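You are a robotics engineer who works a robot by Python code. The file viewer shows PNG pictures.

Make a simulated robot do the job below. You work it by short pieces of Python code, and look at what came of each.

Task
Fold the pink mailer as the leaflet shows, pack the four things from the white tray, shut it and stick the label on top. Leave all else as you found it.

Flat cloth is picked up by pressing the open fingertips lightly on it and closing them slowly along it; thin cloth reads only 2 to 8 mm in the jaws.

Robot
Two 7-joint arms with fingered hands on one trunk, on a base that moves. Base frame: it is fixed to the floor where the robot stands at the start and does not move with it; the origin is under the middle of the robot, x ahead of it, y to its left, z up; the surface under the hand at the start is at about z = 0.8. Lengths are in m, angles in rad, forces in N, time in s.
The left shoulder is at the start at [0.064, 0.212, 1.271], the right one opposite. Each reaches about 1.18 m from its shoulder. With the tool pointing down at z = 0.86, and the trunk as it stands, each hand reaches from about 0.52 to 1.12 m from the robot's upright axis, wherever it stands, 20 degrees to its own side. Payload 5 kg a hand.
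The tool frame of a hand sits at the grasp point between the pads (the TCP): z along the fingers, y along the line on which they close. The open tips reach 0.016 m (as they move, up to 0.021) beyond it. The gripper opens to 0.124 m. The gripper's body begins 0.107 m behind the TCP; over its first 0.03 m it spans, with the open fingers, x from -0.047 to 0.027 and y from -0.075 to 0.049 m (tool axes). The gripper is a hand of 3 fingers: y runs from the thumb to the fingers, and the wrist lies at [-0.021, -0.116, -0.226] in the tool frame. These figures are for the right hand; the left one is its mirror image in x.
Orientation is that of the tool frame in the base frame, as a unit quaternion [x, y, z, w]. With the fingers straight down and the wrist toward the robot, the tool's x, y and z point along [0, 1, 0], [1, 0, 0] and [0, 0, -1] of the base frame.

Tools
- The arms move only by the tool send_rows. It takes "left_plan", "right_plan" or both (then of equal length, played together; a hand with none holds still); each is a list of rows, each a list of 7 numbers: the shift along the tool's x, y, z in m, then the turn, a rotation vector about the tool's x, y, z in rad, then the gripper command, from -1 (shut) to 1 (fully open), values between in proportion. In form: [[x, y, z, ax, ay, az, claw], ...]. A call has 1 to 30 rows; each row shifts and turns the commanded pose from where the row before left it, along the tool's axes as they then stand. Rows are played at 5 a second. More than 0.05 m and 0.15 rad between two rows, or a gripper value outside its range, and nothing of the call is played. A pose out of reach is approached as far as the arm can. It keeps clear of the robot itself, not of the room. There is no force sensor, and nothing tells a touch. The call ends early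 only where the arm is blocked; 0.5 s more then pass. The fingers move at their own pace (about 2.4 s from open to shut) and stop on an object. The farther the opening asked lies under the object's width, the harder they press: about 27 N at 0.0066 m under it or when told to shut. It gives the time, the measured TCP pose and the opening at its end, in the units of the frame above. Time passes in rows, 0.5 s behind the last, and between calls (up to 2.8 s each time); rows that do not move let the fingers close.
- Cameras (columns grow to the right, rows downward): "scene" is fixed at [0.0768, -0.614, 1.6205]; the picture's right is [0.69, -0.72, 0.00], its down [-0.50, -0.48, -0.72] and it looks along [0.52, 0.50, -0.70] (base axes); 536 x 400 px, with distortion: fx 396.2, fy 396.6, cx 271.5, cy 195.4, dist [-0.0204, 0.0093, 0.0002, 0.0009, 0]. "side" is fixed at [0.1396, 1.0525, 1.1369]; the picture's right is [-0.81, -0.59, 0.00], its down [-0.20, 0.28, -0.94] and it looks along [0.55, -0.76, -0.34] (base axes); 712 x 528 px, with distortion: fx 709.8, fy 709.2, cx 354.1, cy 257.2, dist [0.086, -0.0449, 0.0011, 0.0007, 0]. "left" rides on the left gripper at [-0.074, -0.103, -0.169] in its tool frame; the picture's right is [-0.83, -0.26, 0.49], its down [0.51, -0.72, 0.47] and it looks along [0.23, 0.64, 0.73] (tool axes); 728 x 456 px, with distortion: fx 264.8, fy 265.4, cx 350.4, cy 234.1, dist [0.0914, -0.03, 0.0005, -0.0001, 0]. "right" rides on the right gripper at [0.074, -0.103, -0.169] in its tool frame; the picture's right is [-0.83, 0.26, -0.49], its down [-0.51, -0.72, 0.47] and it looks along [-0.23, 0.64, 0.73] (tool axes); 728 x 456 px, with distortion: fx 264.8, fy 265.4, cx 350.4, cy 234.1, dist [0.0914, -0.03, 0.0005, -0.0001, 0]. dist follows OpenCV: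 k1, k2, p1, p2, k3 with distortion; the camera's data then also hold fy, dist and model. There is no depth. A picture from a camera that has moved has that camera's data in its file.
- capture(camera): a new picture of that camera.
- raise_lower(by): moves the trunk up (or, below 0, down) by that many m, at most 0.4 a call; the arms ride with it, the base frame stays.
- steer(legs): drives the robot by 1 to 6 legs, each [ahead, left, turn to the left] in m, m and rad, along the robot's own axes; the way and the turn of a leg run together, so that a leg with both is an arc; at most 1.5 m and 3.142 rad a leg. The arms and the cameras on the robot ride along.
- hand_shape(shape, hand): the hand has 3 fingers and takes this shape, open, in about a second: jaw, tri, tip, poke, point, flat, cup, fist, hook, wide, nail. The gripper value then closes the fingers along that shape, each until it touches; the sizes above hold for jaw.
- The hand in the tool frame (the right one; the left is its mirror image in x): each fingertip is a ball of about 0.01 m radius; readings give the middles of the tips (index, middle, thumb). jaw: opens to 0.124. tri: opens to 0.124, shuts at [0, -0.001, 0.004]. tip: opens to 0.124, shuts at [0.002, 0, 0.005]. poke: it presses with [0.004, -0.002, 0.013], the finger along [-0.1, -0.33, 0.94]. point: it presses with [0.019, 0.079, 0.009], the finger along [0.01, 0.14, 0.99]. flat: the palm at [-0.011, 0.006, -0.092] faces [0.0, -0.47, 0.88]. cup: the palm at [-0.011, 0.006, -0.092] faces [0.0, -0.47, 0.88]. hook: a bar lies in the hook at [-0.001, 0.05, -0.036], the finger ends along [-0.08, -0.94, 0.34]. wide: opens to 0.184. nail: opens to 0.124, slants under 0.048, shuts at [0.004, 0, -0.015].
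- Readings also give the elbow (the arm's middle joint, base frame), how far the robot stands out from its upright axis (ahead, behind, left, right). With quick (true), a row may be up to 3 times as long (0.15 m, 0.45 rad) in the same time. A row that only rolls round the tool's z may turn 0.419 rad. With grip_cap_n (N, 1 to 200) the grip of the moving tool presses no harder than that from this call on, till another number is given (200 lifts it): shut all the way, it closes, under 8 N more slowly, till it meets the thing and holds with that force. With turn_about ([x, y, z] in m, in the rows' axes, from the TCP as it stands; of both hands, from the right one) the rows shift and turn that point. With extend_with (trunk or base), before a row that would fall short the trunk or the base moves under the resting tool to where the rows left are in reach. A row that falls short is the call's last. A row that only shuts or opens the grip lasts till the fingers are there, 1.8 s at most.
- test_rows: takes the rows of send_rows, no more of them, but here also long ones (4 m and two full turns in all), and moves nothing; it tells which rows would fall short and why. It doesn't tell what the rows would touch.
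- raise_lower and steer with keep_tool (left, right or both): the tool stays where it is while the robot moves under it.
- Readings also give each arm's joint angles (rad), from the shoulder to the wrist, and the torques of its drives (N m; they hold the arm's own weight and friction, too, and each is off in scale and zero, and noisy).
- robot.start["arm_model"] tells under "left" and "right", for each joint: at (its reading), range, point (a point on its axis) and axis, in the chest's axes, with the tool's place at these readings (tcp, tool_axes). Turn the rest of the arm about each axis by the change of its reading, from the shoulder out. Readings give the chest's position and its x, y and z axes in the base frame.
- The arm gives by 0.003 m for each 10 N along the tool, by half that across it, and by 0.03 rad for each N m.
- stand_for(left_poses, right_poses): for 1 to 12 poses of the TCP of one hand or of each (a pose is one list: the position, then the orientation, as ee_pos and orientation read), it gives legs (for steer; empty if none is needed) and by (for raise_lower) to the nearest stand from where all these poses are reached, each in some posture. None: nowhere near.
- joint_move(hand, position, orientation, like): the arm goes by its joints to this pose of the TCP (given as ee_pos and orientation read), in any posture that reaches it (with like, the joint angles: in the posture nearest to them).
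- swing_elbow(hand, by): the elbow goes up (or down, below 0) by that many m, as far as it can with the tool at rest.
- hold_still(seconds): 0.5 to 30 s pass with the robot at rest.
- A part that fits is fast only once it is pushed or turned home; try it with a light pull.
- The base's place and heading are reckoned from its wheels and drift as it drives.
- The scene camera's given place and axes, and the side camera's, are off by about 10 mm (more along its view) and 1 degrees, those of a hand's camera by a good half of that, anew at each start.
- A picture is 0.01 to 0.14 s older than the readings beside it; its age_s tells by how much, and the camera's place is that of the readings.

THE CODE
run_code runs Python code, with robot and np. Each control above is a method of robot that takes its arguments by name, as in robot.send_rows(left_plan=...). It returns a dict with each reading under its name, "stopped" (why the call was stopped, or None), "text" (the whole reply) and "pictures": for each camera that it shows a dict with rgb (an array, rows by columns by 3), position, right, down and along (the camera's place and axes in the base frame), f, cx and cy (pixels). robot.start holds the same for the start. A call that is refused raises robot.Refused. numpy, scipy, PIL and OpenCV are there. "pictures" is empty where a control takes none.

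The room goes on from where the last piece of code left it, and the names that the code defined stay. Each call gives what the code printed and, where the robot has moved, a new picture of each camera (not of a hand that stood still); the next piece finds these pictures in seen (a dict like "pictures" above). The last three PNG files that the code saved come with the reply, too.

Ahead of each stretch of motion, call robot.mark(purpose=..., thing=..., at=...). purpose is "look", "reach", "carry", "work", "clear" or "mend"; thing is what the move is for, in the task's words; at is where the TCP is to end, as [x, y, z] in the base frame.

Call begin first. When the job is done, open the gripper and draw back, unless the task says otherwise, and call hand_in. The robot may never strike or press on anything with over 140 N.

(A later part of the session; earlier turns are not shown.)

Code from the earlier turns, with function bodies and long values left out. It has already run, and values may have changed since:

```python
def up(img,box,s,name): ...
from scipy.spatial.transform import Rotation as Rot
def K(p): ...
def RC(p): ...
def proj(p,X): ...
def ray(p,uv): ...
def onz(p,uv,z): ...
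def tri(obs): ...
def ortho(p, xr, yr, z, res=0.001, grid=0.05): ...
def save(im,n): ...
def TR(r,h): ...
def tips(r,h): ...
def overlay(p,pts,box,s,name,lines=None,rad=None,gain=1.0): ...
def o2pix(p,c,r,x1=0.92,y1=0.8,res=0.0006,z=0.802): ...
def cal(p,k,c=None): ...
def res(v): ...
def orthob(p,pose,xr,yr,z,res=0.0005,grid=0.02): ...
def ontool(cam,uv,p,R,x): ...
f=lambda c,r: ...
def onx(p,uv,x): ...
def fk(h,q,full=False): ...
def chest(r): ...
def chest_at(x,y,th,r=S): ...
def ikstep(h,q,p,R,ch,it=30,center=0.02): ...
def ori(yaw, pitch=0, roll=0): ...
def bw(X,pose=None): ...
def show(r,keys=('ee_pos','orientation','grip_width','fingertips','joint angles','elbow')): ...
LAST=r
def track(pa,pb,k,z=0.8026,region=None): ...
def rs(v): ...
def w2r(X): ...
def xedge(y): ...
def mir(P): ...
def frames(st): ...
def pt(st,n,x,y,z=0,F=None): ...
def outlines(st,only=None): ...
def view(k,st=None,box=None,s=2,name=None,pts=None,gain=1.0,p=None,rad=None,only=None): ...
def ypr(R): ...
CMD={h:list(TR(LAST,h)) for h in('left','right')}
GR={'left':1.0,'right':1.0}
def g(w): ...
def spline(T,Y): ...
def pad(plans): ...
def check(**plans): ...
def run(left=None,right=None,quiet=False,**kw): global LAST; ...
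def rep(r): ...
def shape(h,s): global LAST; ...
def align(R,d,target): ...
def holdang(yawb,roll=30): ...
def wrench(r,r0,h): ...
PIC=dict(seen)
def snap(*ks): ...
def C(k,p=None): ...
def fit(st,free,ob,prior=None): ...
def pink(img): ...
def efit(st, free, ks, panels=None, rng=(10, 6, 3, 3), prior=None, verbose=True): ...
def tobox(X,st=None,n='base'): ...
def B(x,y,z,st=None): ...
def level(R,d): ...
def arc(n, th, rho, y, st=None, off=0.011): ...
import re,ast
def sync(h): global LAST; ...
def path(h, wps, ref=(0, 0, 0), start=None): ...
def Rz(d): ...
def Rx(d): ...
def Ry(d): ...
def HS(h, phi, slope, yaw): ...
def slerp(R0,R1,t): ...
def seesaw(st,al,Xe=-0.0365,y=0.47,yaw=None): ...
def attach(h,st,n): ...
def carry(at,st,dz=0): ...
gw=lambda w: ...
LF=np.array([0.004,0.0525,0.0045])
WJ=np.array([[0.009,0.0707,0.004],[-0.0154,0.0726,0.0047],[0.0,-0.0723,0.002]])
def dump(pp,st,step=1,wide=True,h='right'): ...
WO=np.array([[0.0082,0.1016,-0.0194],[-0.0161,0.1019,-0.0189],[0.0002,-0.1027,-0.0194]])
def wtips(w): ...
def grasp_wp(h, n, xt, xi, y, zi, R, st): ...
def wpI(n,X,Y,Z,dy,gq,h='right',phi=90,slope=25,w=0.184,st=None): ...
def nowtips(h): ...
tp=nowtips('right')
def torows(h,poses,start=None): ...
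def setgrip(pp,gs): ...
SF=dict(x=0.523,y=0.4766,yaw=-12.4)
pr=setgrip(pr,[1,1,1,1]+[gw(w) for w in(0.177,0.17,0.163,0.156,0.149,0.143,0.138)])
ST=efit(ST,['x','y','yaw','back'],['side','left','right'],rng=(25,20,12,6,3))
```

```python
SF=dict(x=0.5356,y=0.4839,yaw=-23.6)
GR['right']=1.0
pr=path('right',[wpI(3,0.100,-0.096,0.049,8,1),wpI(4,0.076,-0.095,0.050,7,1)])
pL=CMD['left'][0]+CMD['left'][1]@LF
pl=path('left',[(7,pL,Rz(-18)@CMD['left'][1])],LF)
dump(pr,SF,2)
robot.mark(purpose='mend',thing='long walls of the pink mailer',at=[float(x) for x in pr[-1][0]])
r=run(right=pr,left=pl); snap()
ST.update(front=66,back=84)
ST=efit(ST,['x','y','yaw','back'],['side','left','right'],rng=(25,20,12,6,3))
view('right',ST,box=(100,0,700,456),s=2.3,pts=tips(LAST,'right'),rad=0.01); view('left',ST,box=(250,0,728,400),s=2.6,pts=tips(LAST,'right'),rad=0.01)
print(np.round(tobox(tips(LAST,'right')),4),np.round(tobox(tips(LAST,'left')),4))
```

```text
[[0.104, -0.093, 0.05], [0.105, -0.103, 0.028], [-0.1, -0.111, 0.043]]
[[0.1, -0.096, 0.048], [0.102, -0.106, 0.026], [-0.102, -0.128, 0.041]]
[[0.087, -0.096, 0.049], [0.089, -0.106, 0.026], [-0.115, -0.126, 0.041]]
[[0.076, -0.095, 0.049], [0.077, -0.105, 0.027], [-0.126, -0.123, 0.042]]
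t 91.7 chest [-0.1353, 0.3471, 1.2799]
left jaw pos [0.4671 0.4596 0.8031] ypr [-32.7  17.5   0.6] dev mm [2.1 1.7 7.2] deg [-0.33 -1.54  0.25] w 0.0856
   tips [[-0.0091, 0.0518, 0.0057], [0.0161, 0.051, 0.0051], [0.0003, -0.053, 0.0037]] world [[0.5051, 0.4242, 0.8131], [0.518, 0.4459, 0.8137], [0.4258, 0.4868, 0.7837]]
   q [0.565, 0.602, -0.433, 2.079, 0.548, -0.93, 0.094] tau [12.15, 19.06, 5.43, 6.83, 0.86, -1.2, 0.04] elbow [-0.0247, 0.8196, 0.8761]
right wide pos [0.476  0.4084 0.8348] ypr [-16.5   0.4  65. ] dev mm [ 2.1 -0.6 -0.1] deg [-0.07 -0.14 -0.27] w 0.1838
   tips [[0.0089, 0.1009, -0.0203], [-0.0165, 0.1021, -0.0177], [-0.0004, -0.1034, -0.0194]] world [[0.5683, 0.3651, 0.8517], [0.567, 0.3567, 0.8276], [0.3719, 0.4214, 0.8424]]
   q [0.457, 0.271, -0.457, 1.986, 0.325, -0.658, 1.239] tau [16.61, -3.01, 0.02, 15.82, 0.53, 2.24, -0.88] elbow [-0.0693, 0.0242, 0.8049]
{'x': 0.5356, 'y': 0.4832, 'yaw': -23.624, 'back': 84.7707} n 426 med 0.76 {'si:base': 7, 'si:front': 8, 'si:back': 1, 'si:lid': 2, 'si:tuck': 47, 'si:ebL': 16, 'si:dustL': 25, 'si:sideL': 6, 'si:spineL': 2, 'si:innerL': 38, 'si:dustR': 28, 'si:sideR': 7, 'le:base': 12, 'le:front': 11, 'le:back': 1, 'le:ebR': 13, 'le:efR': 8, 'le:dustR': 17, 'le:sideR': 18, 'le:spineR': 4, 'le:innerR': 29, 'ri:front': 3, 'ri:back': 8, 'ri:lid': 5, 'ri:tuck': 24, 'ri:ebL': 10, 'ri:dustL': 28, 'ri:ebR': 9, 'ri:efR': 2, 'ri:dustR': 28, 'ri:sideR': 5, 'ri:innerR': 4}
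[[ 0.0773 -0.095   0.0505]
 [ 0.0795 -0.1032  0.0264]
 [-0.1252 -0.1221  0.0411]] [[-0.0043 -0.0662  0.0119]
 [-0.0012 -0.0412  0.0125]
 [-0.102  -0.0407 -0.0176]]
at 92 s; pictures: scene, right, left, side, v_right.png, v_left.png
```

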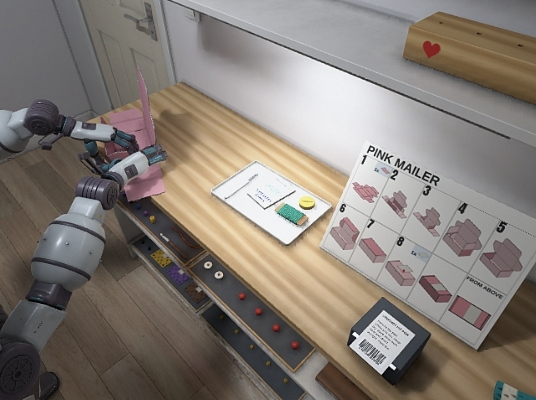

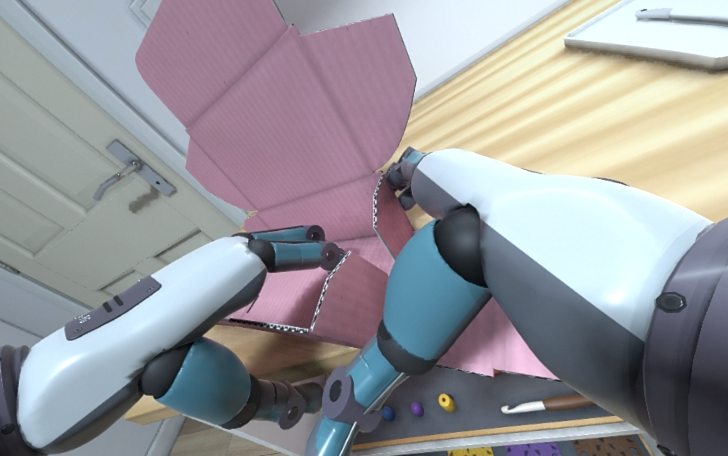

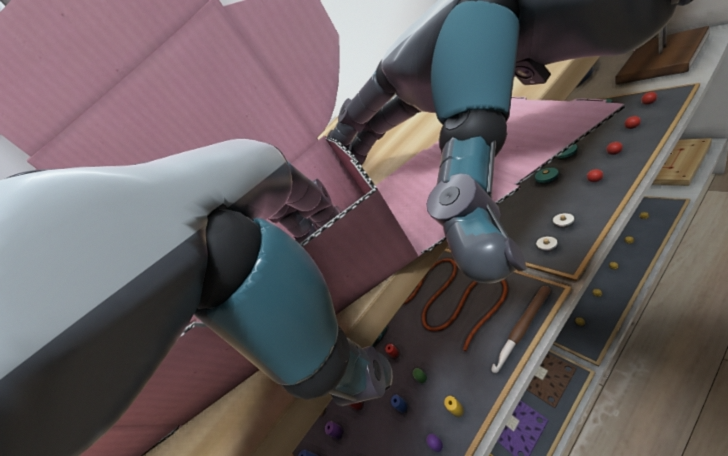

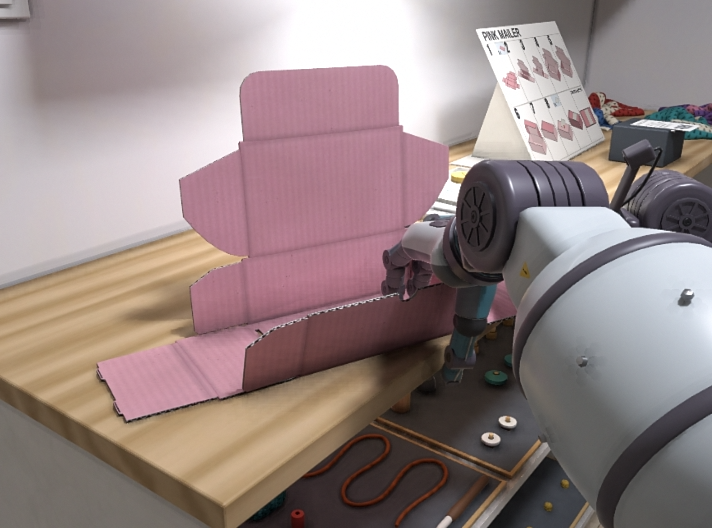

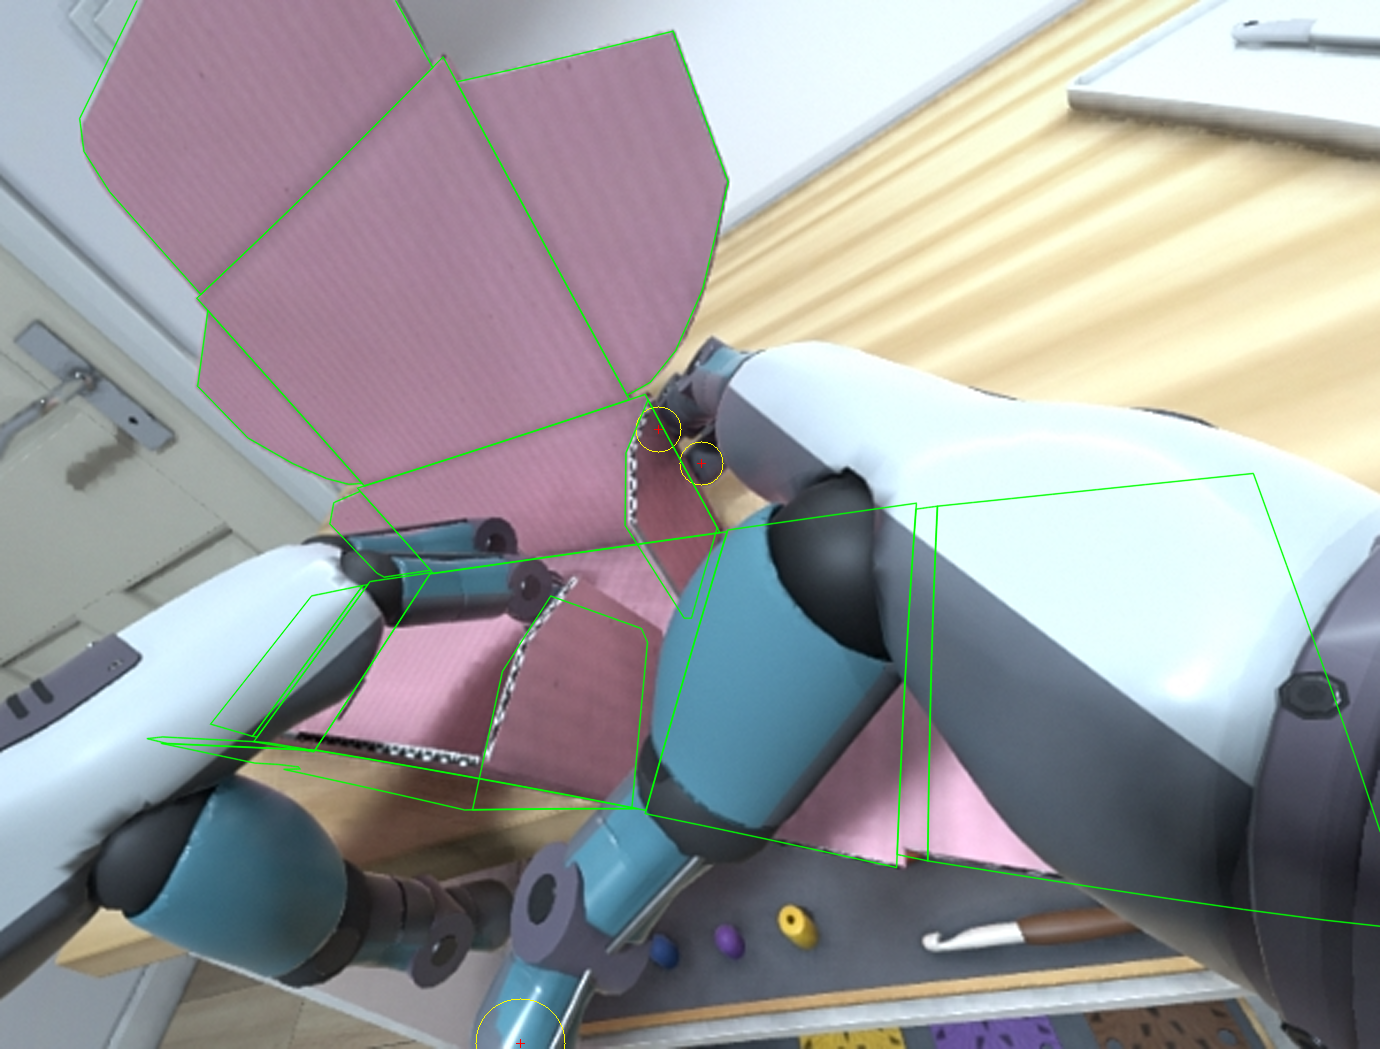

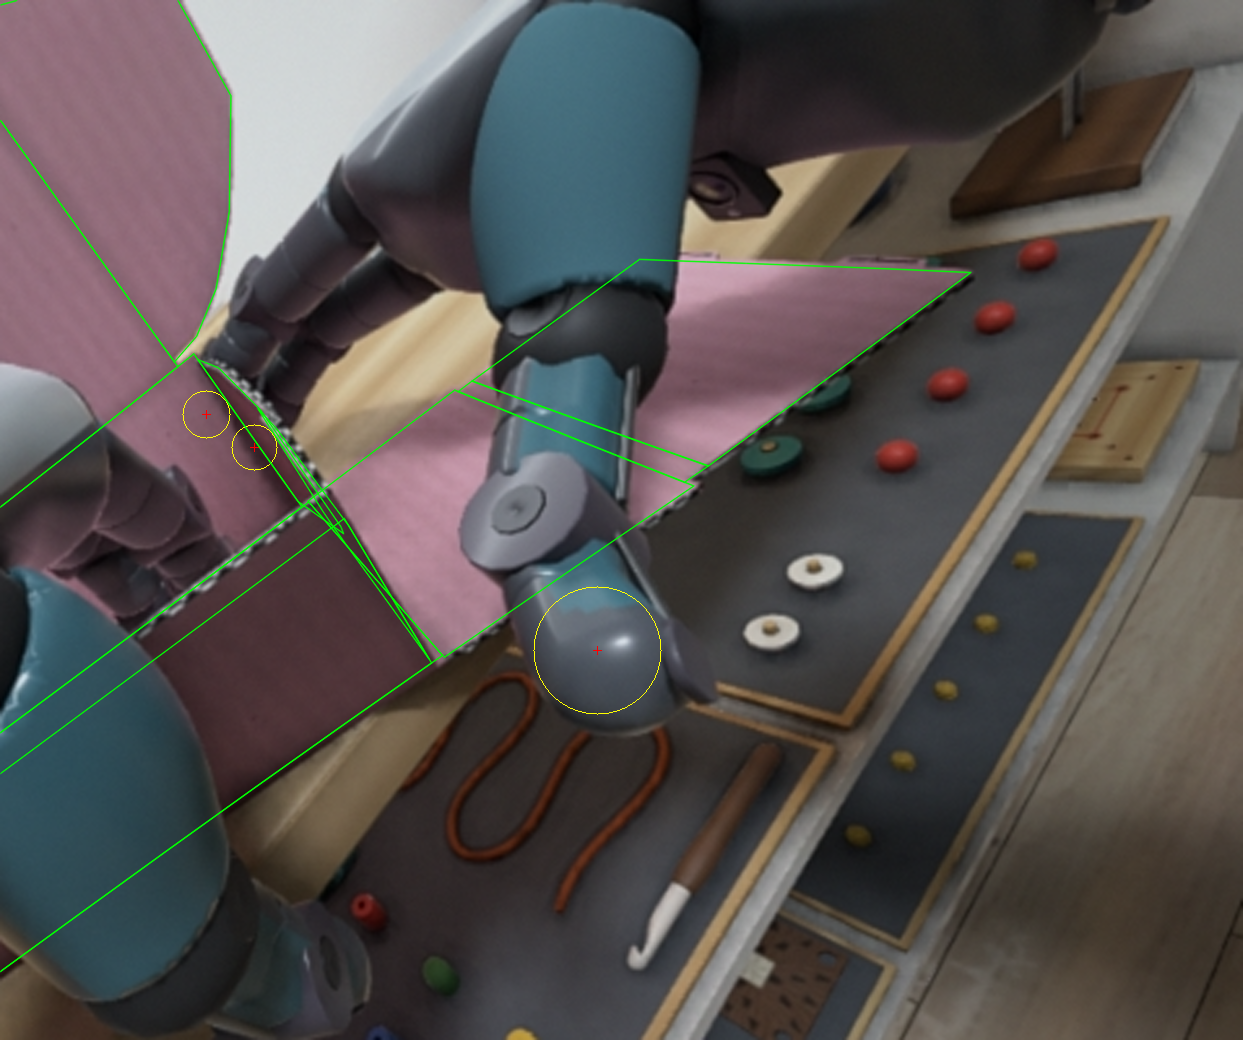

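```python
import inspect, time
snap('scene','side','left','right')
from PIL import Image
for k in ['scene','left','right']:
    Image.fromarray(PIC[k]['rgb']).resize((PIC[k]['rgb'].shape[1]*2,PIC[k]['rgb'].shape[0]*2),Image.LANCZOS).save(f'/tmp/cur_{k}.png')
```

```text
at 92 s; pictures: cur_scene.png, cur_left.png, cur_right.png
```

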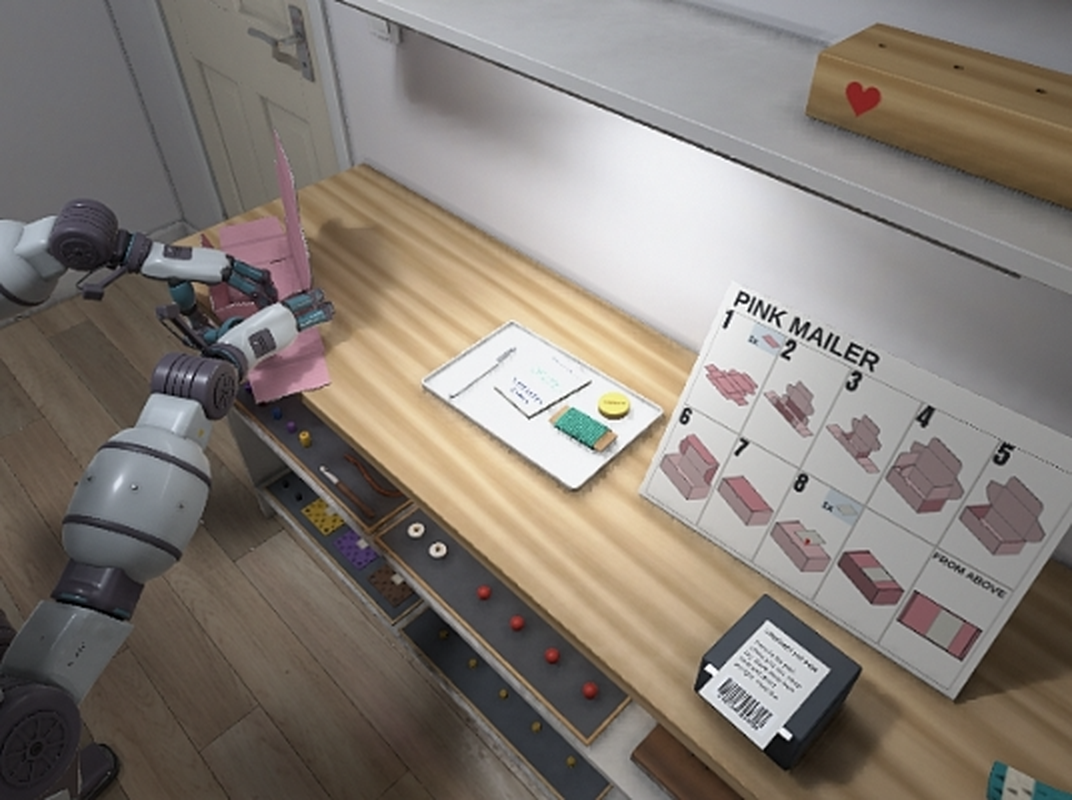

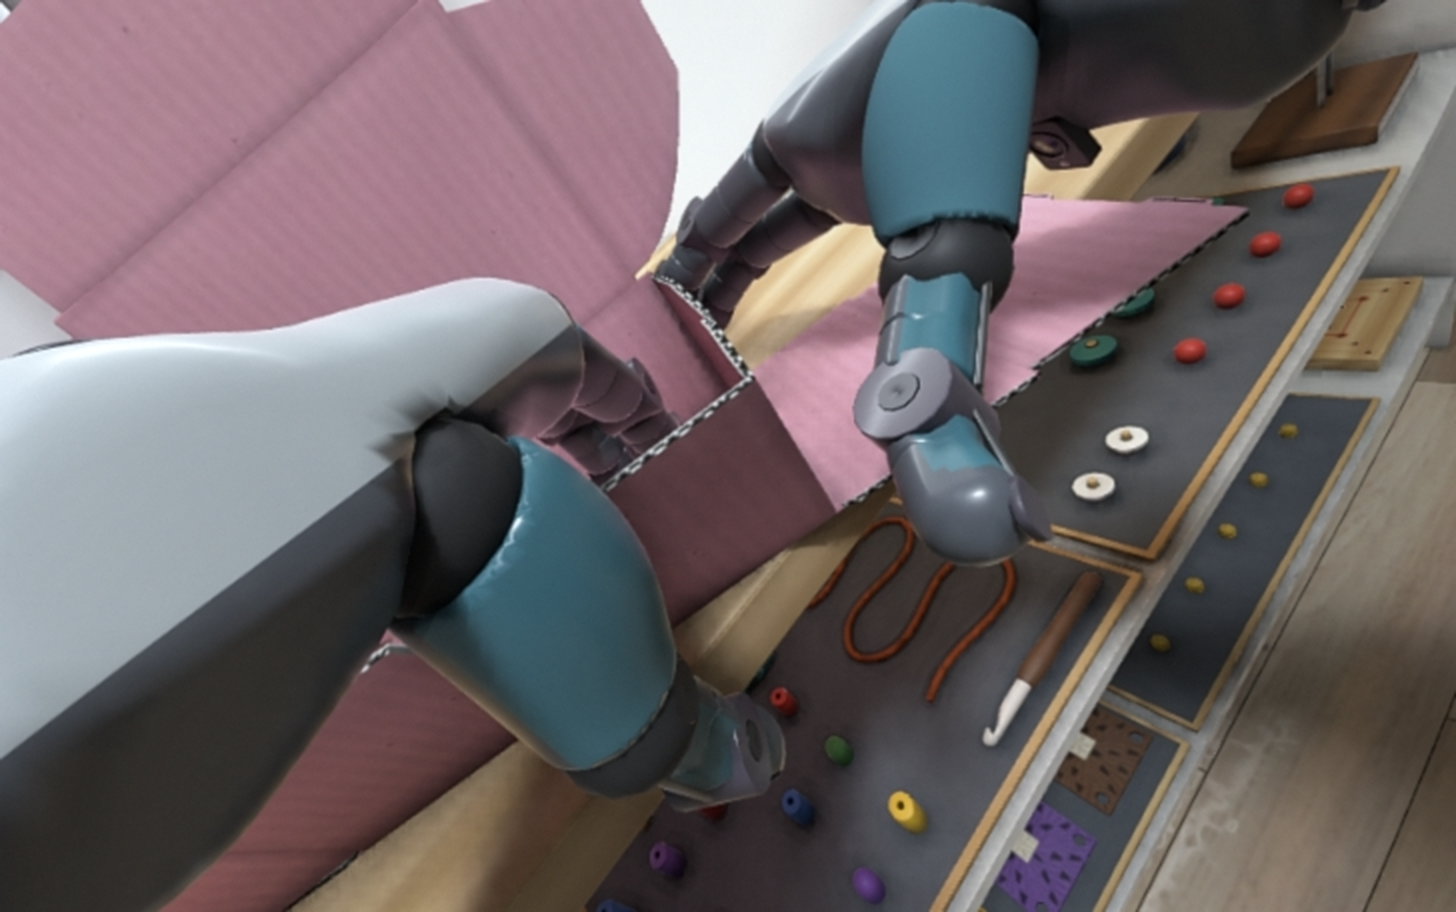

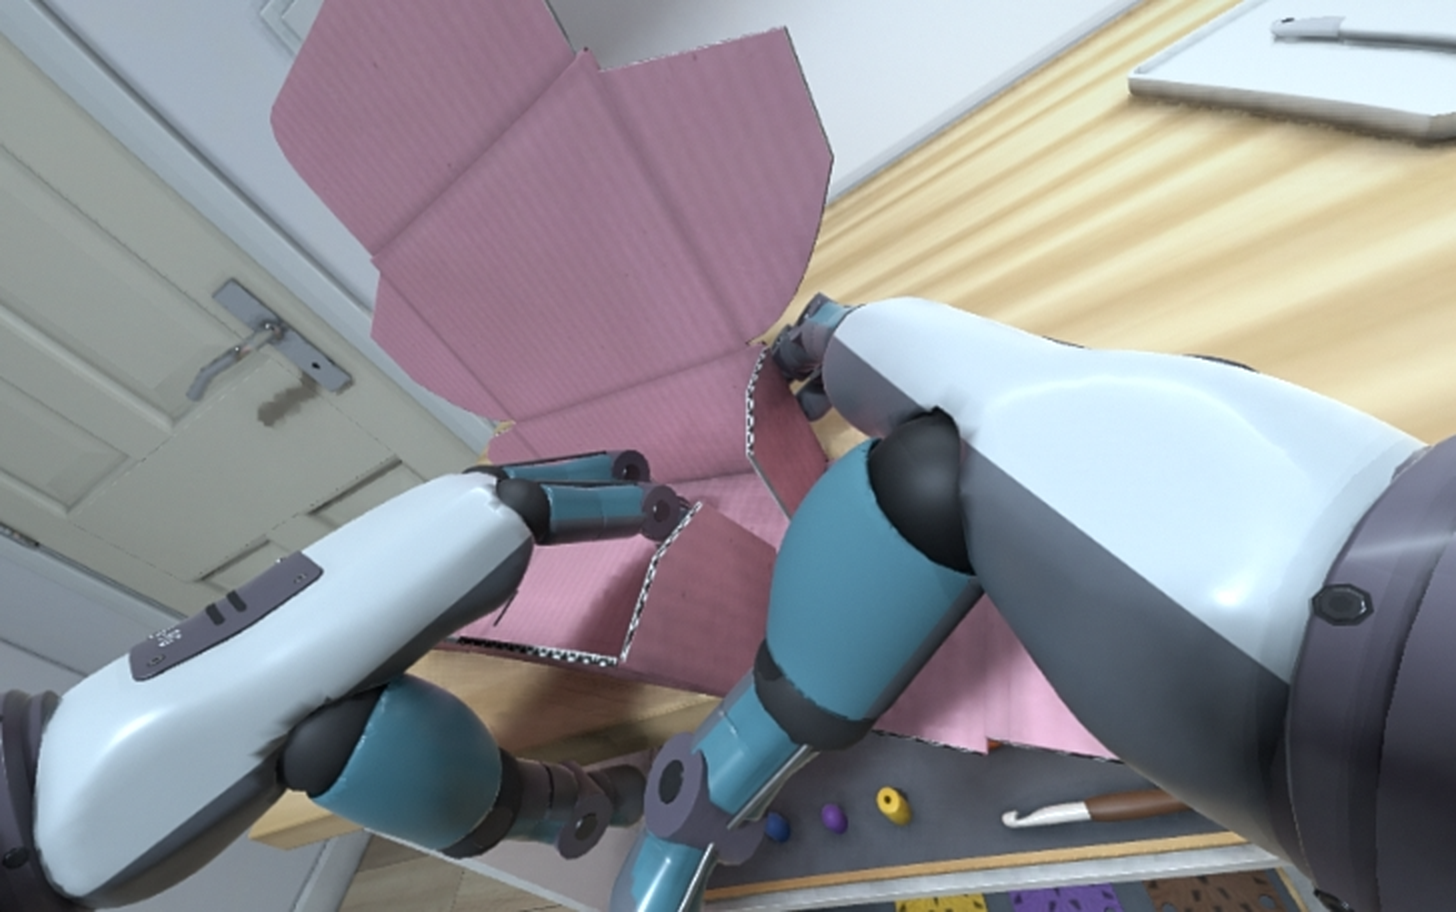

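```python
pp=path('right',[wpI(4,0.076,-0.094,0.049,-8,1)],ref=(0,0,0))
dump(pp,SF); check(right=pp)
print(np.round(tobox(nowtips('left'),SF),3),np.round(tobox(nowtips('right'),SF),3))
print(WJ,WO)
view('right',ST,box=(150,100,560,456),s=3,name='v_r.png'); view('left',ST,box=(150,0,650,400),s=3,name='v_l.png'); view('side',ST,s=2,name='v_s.png');
```

```text
[[0.077, -0.095, 0.049], [0.078, -0.105, 0.027], [-0.127, -0.112, 0.042]]
[[0.077, -0.095, 0.049], [0.077, -0.104, 0.026], [-0.127, -0.095, 0.041]]
[[0.076, -0.094, 0.048], [0.076, -0.104, 0.026], [-0.127, -0.078, 0.041]]
[[0.076, -0.094, 0.048], [0.075, -0.104, 0.026], [-0.127, -0.069, 0.041]]
right rows 4 max step 0.009 turn 0.082 ik err 0.0000 margin 0.39 elbow [-0.12  0.15  0.79] q [ 0.35 -0.01 -0.4   1.98 -0.11 -0.7   1.37]
every row is in reach
right fingertips at the last pose, as now bent (base frame): [[0.567, 0.367, 0.85], [0.564, 0.36, 0.827], [0.392, 0.472, 0.842]]
[[-0.005 -0.069  0.004]
 [-0.002 -0.044  0.004]
 [-0.103 -0.043 -0.024]] [[ 0.076 -0.095  0.05 ]
 [ 0.077 -0.104  0.027]
 [-0.126 -0.124  0.042]]
[[ 0.009   0.0707  0.004 ]
 [-0.0154  0.0726  0.0047]
 [ 0.     -0.0723  0.002 ]] [[ 0.0082  0.1016 -0.0194]
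 [-0.0161  0.1019 -0.0189]
 [ 0.0002 -0.1027 -0.0194]]
at 92 s; pictures: scene, side, v_r.png, v_l.png, v_s.png
```

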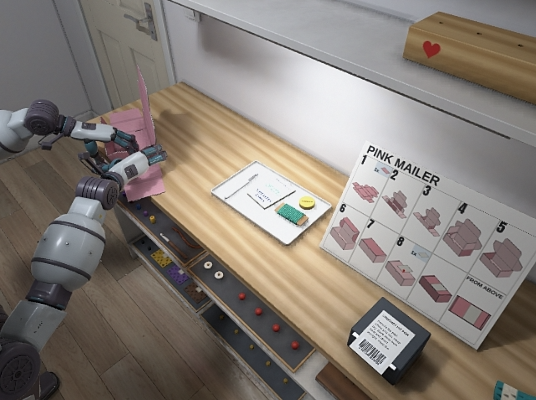

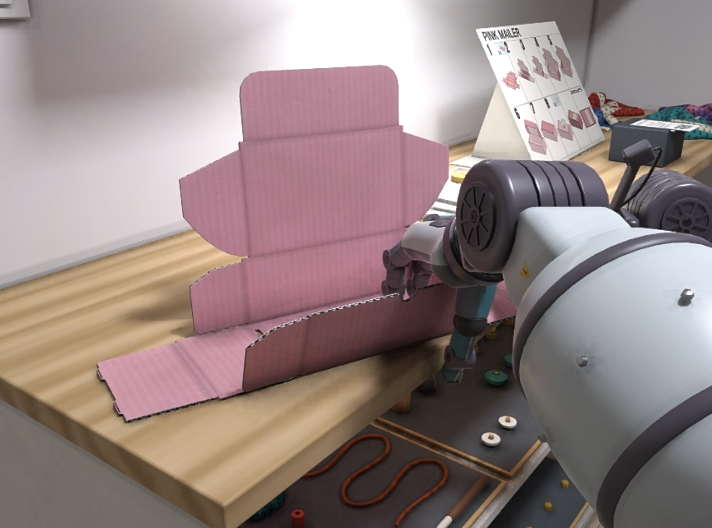

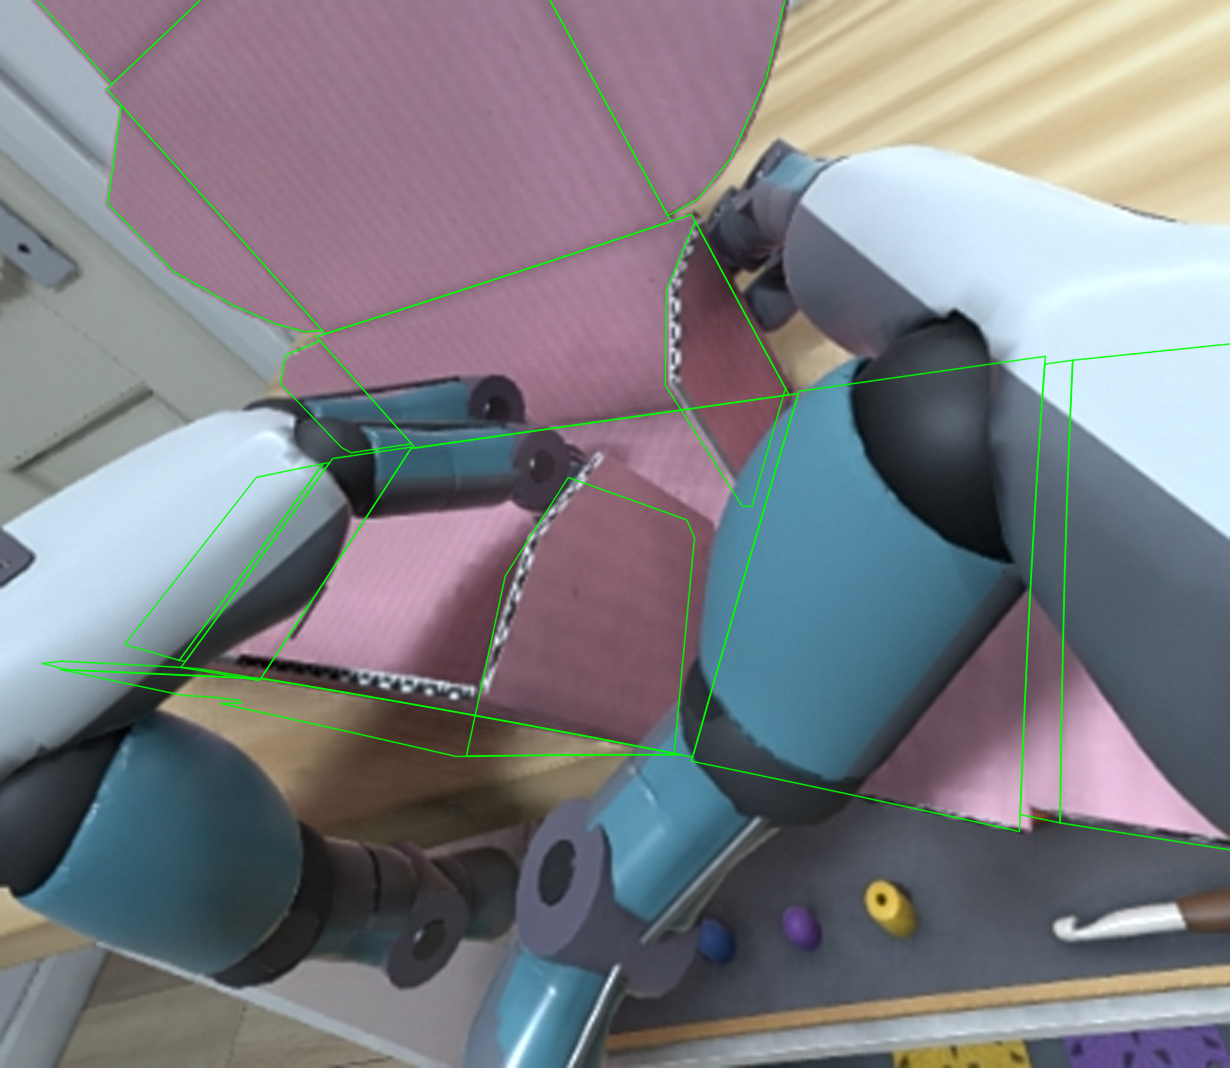

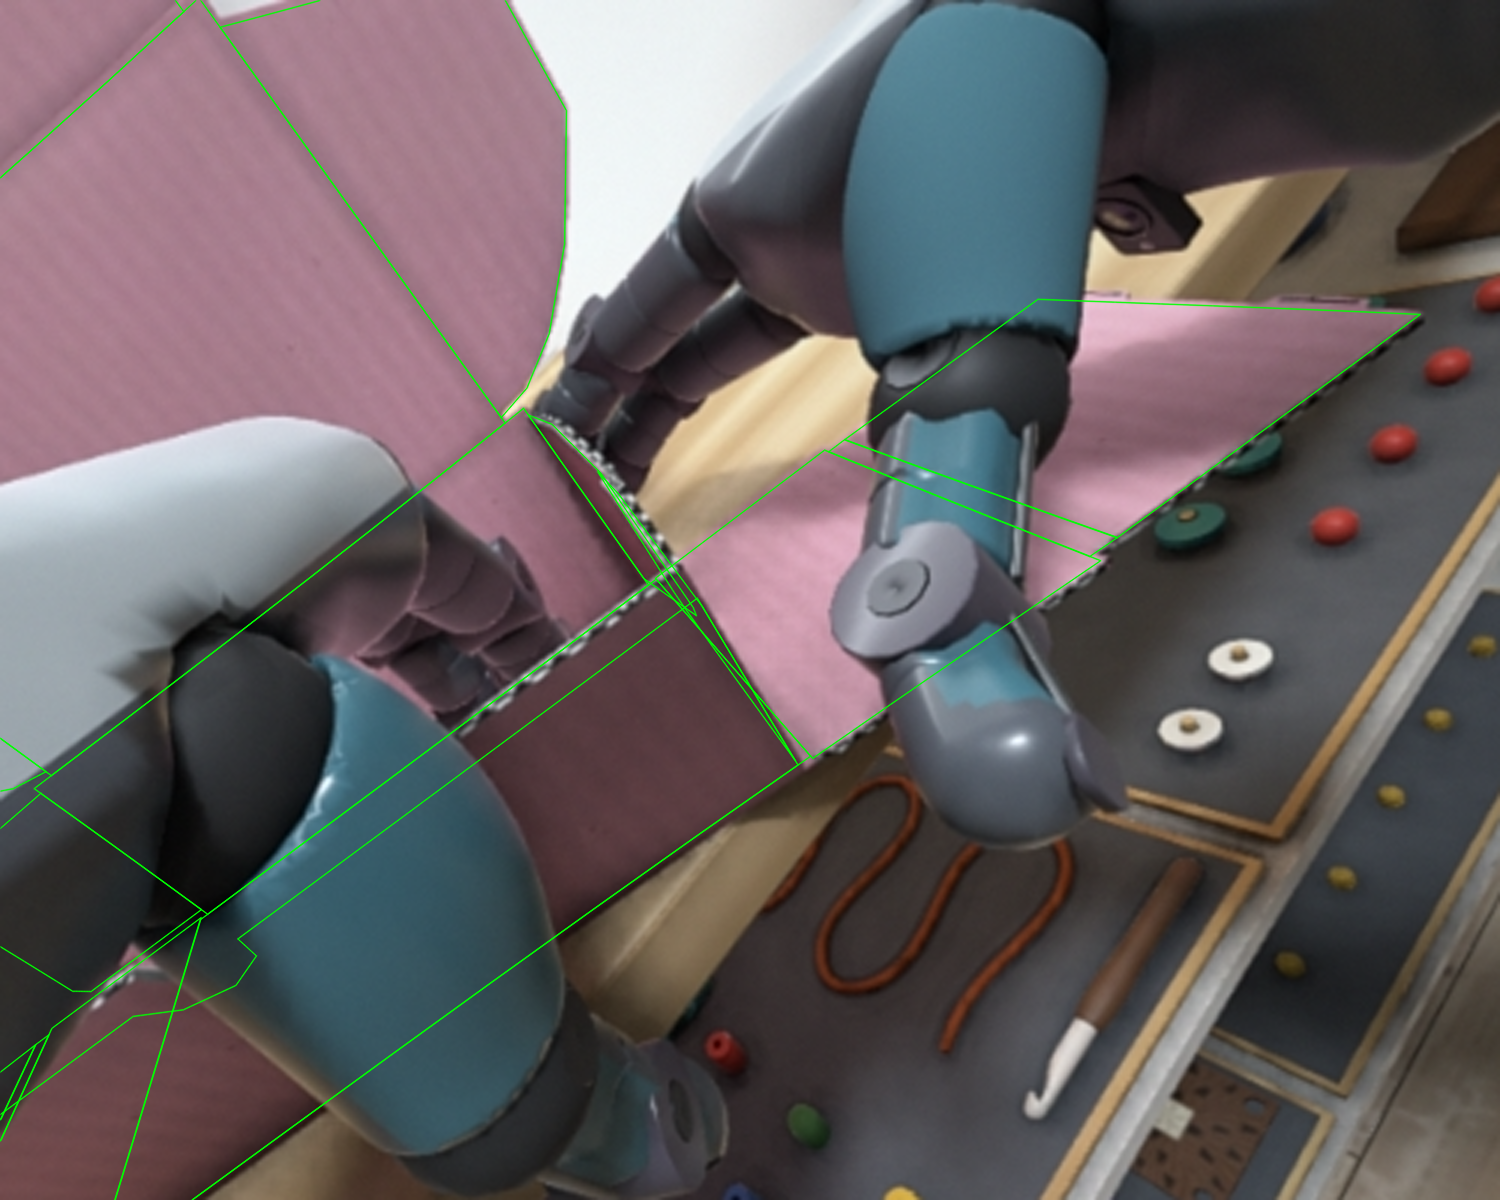

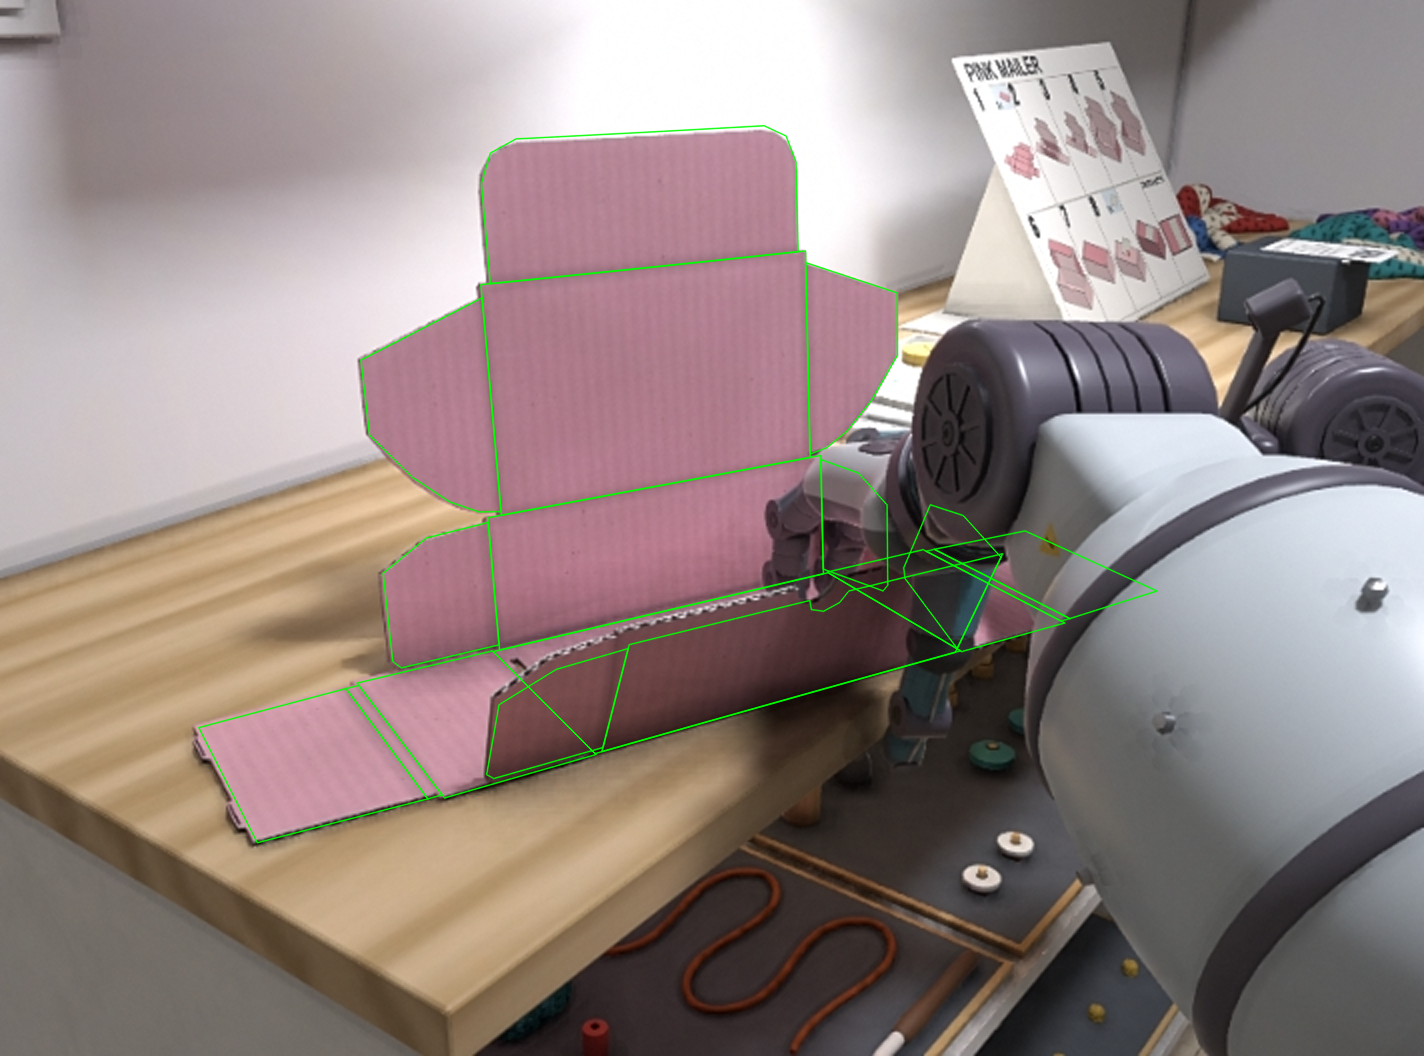

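```python
ST=fit(ST,['front','efR'],[('right','front',-0.135,-0.1045,(309.7,330.3)),('left','front',-0.135,-0.1045,(373.7,189)),('right','efR',-0.1165,-0.162,(349.5,251))]); SF=dict(ST)
p,R=TR(LAST,'right')
for nm,a,b in [('knuckle cap',(448.7,195.3),(334.7,390.3)),('ring',(471.5,126),(410,352))]:
    X,e=tri([(C('left'),a),(C('right'),b)]); print(nm,np.round((X-p)@R,4),np.round(tobox(X,ST),3),e)
print(np.round(tobox(pt(ST,'front',-0.135,-0.1045),ST),3))
rep(LAST)
```

```text
{'front': 74.0029, 'efR': 86.2172} res [-3.8, 0.6, -2.2, -2.7, 0.0, 0.7]
knuckle cap [ 0.0092 -0.0815 -0.033 ] [-0.103 -0.128  0.056] [2.2511245951264436, 2.138549814777365]
ring [-0.003  -0.0602 -0.0692] [-0.077 -0.163  0.06 ] [5.225162200952317, 5.901317431284399]
[-0.082 -0.105  0.071]
t 91.7 chest [-0.1353, 0.3471, 1.2799]
left jaw pos [0.4671 0.4596 0.8031] ypr [-32.7  17.5   0.6] dev mm [2.1 1.7 7.2] deg [-0.33 -1.54  0.25] w 0.0856
   tips [[-0.0091, 0.0518, 0.0057], [0.0161, 0.051, 0.0051], [0.0003, -0.053, 0.0037]] world [[0.5051, 0.4242, 0.8131], [0.518, 0.4459, 0.8137], [0.4258, 0.4868, 0.7837]]
   q [0.565, 0.602, -0.433, 2.079, 0.548, -0.93, 0.094] tau [12.15, 19.06, 5.43, 6.83, 0.86, -1.2, 0.04] elbow [-0.0247, 0.8196, 0.8761]
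right wide pos [0.476  0.4084 0.8348] ypr [-16.5   0.4  65. ] dev mm [ 2.1 -0.6 -0.1] deg [-0.07 -0.14 -0.27] w 0.1838
   tips [[0.0089, 0.1009, -0.0203], [-0.0165, 0.1021, -0.0177], [-0.0004, -0.1034, -0.0194]] world [[0.5683, 0.3651, 0.8517], [0.567, 0.3567, 0.8276], [0.3719, 0.4214, 0.8424]]
   q [0.457, 0.271, -0.457, 1.986, 0.325, -0.658, 1.239] tau [16.61, -3.01, 0.02, 15.82, 0.53, 2.24, -0.88] elbow [-0.0693, 0.0242, 0.8049]
at 92 s; pictures: none, as the robot has not moved
```

```python
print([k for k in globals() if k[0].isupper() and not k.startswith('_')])
up(robot.start['pictures']['right']['rgb'],(200,100,600,456),3,'v_r.png')
up(PIC['right']['rgb'],(200,100,600,456),3,'v_r2.png')
print(robot.start['right_fingertips'],robot.start['right_grip_width'])
```

```text
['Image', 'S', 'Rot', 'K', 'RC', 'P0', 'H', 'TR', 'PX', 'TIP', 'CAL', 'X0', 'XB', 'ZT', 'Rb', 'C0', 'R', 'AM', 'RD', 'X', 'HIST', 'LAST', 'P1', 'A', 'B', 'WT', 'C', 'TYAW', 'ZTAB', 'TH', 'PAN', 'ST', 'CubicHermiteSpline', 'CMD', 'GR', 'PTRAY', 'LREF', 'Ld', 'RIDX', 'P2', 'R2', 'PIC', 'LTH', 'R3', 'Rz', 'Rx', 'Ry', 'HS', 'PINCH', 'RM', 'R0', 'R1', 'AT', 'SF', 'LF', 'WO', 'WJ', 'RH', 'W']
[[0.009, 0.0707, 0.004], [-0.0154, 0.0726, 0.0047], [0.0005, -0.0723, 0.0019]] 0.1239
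at 92 s; pictures: v_r.png, v_r2.png
```

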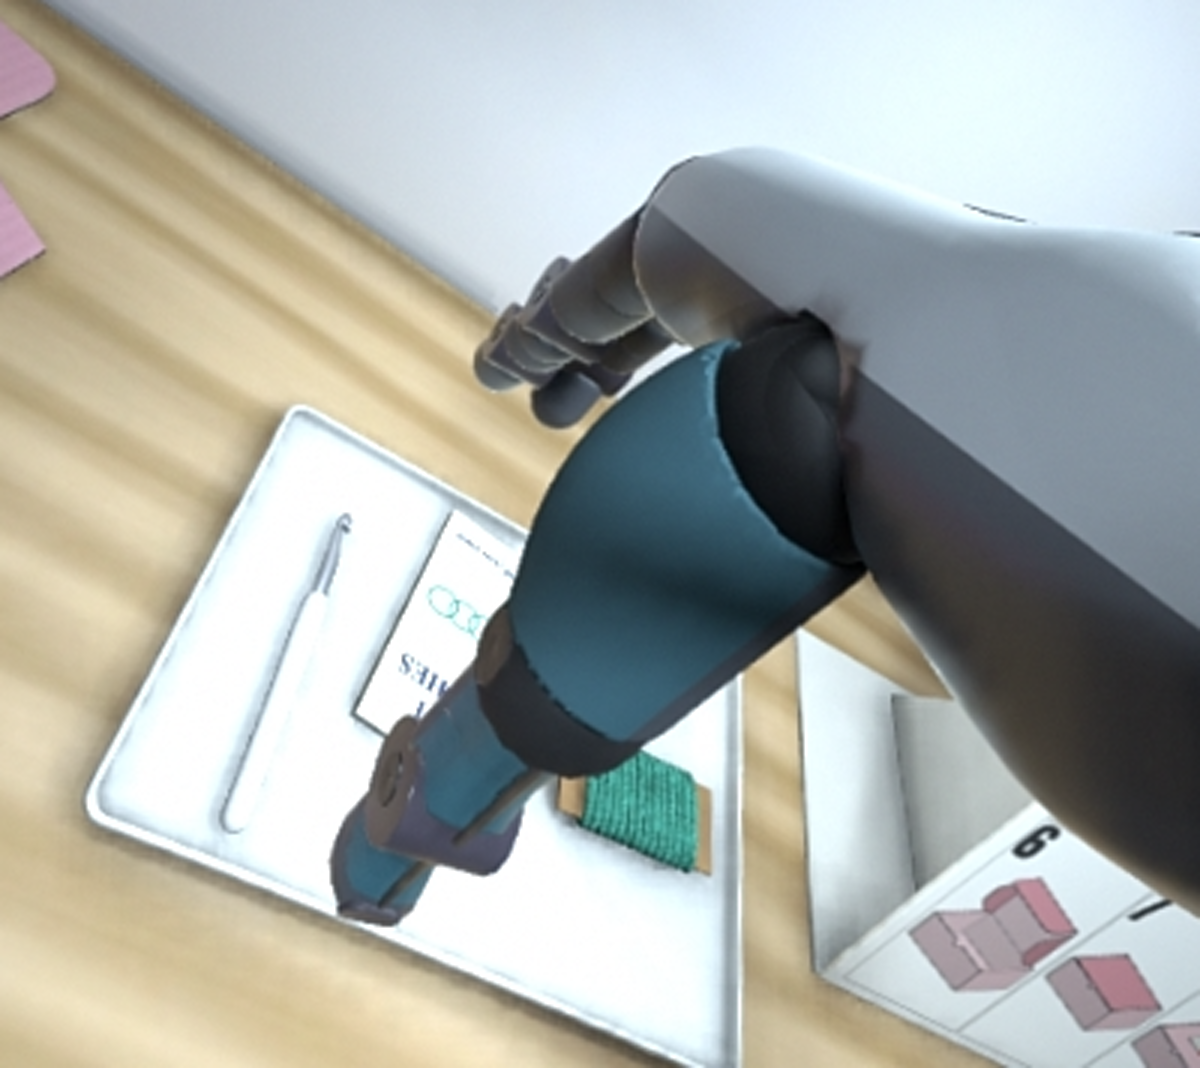

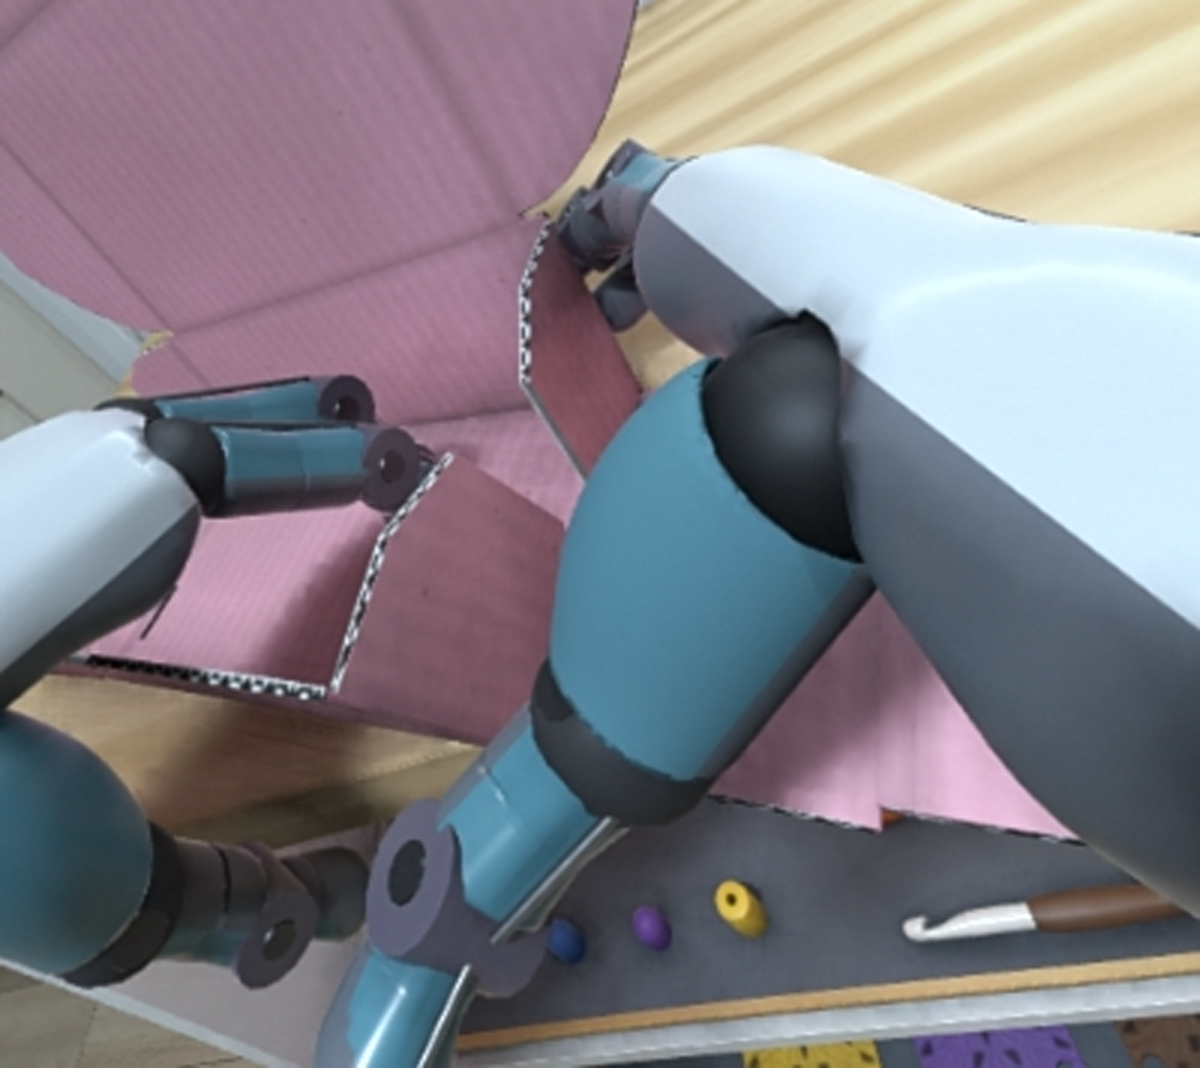

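```python
p,R=TR(LAST,'right'); q=C('right')
def intool(uv,x0,q=q,p=p,R=R):
    o=(q['position']-p)@R; d=ray(q,uv)[0]@R; t=(x0-o[0])/d[0]; return np.round(o+t*d,4)
for nm,uv,x0 in [('wide knuckle',(200+405/3,100+872/3),0.0105),('jaw knuckle',(200+391/3,100+779/3),0.0105),('wide mcp',(200+552/3,100+700/3),0.012),('jaw mcp',(200+496/3,100+650/3),0.012),
                 ('jaw index pip',(200+545/3,100+285/3),0.018),('jaw index dip',(200+502/3,100+328/3),0.018),('wide index pip',(200+618/3,100+165/3),0.018),('wide idx dip',(200+572/3,100+212/3),0.018)]:
    print(nm,intool(np.array(uv)-0.33,x0))
```

```text
wide knuckle [ 0.0105 -0.0812 -0.0342]
jaw knuckle [ 0.0105 -0.0645 -0.0168]
wide mcp [ 0.012  -0.0607 -0.0717]
jaw mcp [ 0.012  -0.0472 -0.0502]
jaw index pip [ 0.018   0.0643 -0.0373]
jaw index dip [ 0.018   0.0642 -0.0151]
wide index pip [ 0.018   0.0943 -0.0624]
wide idx dip [ 0.018   0.0959 -0.0409]
at 92 s; pictures: none, as the robot has not moved
```

```python
w1=wpI(4,0.0765,-0.094,0.049,-7,1)
w2=wpI(3,0.0765,-0.087,0.047,-7,gw(0.164),w=0.164)
pp=path('right',[w1,w2],ref=(0,0,0))
pp=setgrip(pp,[1,1,1,gw(0.174),gw(0.164),gw(0.164),gw(0.164)])
dump(pp,SF)
robot.mark(purpose='work',thing='pink mailer: front and back walls',at=[float(v) for v in pp[-1][0]])
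r=run(right=pp,grip_cap_n=14)
snap()
print(np.round(tobox(nowtips('right'),SF),3))
view('right',ST,box=(150,100,560,456),s=3,name='v_r.png'); view('left',ST,box=(150,0,650,400),s=3,name='v_l.png');
```

```text
[[0.076, -0.094, 0.049], [0.077, -0.104, 0.027], [-0.128, -0.112, 0.042]]
[[0.076, -0.095, 0.049], [0.076, -0.105, 0.026], [-0.129, -0.095, 0.041]]
[[0.075, -0.095, 0.048], [0.075, -0.105, 0.026], [-0.128, -0.08, 0.041]]
[[0.072, -0.089, 0.046], [0.071, -0.098, 0.024], [-0.121, -0.069, 0.039]]
[[0.071, -0.084, 0.045], [0.07, -0.094, 0.022], [-0.112, -0.066, 0.038]]
[[0.074, -0.086, 0.046], [0.074, -0.096, 0.023], [-0.109, -0.068, 0.038]]
[[0.076, -0.087, 0.046], [0.076, -0.097, 0.024], [-0.107, -0.069, 0.039]]
t 93.4 chest [-0.1354, 0.3472, 1.2792]
left jaw pos [0.4667 0.46   0.8027] ypr [-32.7  17.5   0.6] dev mm [1.7 2.1 6.8] deg [-0.33 -1.54  0.25] w 0.0863
   tips [[-0.0091, 0.0518, 0.0057], [0.0162, 0.0519, 0.0046], [0.0003, -0.053, 0.0037]] world [[0.5047, 0.4246, 0.8127], [0.5182, 0.446, 0.814], [0.4254, 0.4872, 0.7833]]
   q [0.565, 0.602, -0.431, 2.08, 0.548, -0.932, 0.096] tau [14.33, 18.01, 5.54, 8.37, 0.99, -0.98, -0.02] elbow [-0.025, 0.8167, 0.8757]
right wide pos [0.4956 0.4247 0.8361] ypr [-31.2  -0.1  65.2] dev mm [0.8 1.1 0.3] deg [ 0.17 -0.06 -0.5 ] w 0.1784
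   tips [[0.0074, 0.0981, -0.0165], [-0.016, 0.0972, -0.0155], [0.0, -0.0959, -0.0164]] world [[0.5734, 0.3638, 0.8497], [0.5681, 0.3567, 0.828], [0.4058, 0.4615, 0.8431]]
   q [0.436, 0.152, -0.503, 1.983, -0.168, -0.717, 1.614] tau [16.67, -7.98, -1.39, 15.86, -0.24, 2.22, -0.74] elbow [-0.0807, 0.0795, 0.7939]
[[ 0.082 -0.095  0.049]
 [ 0.08  -0.103  0.027]
 [-0.111 -0.072  0.041]]
at 94 s; pictures: scene, right, side, v_r.png, v_l.png
```

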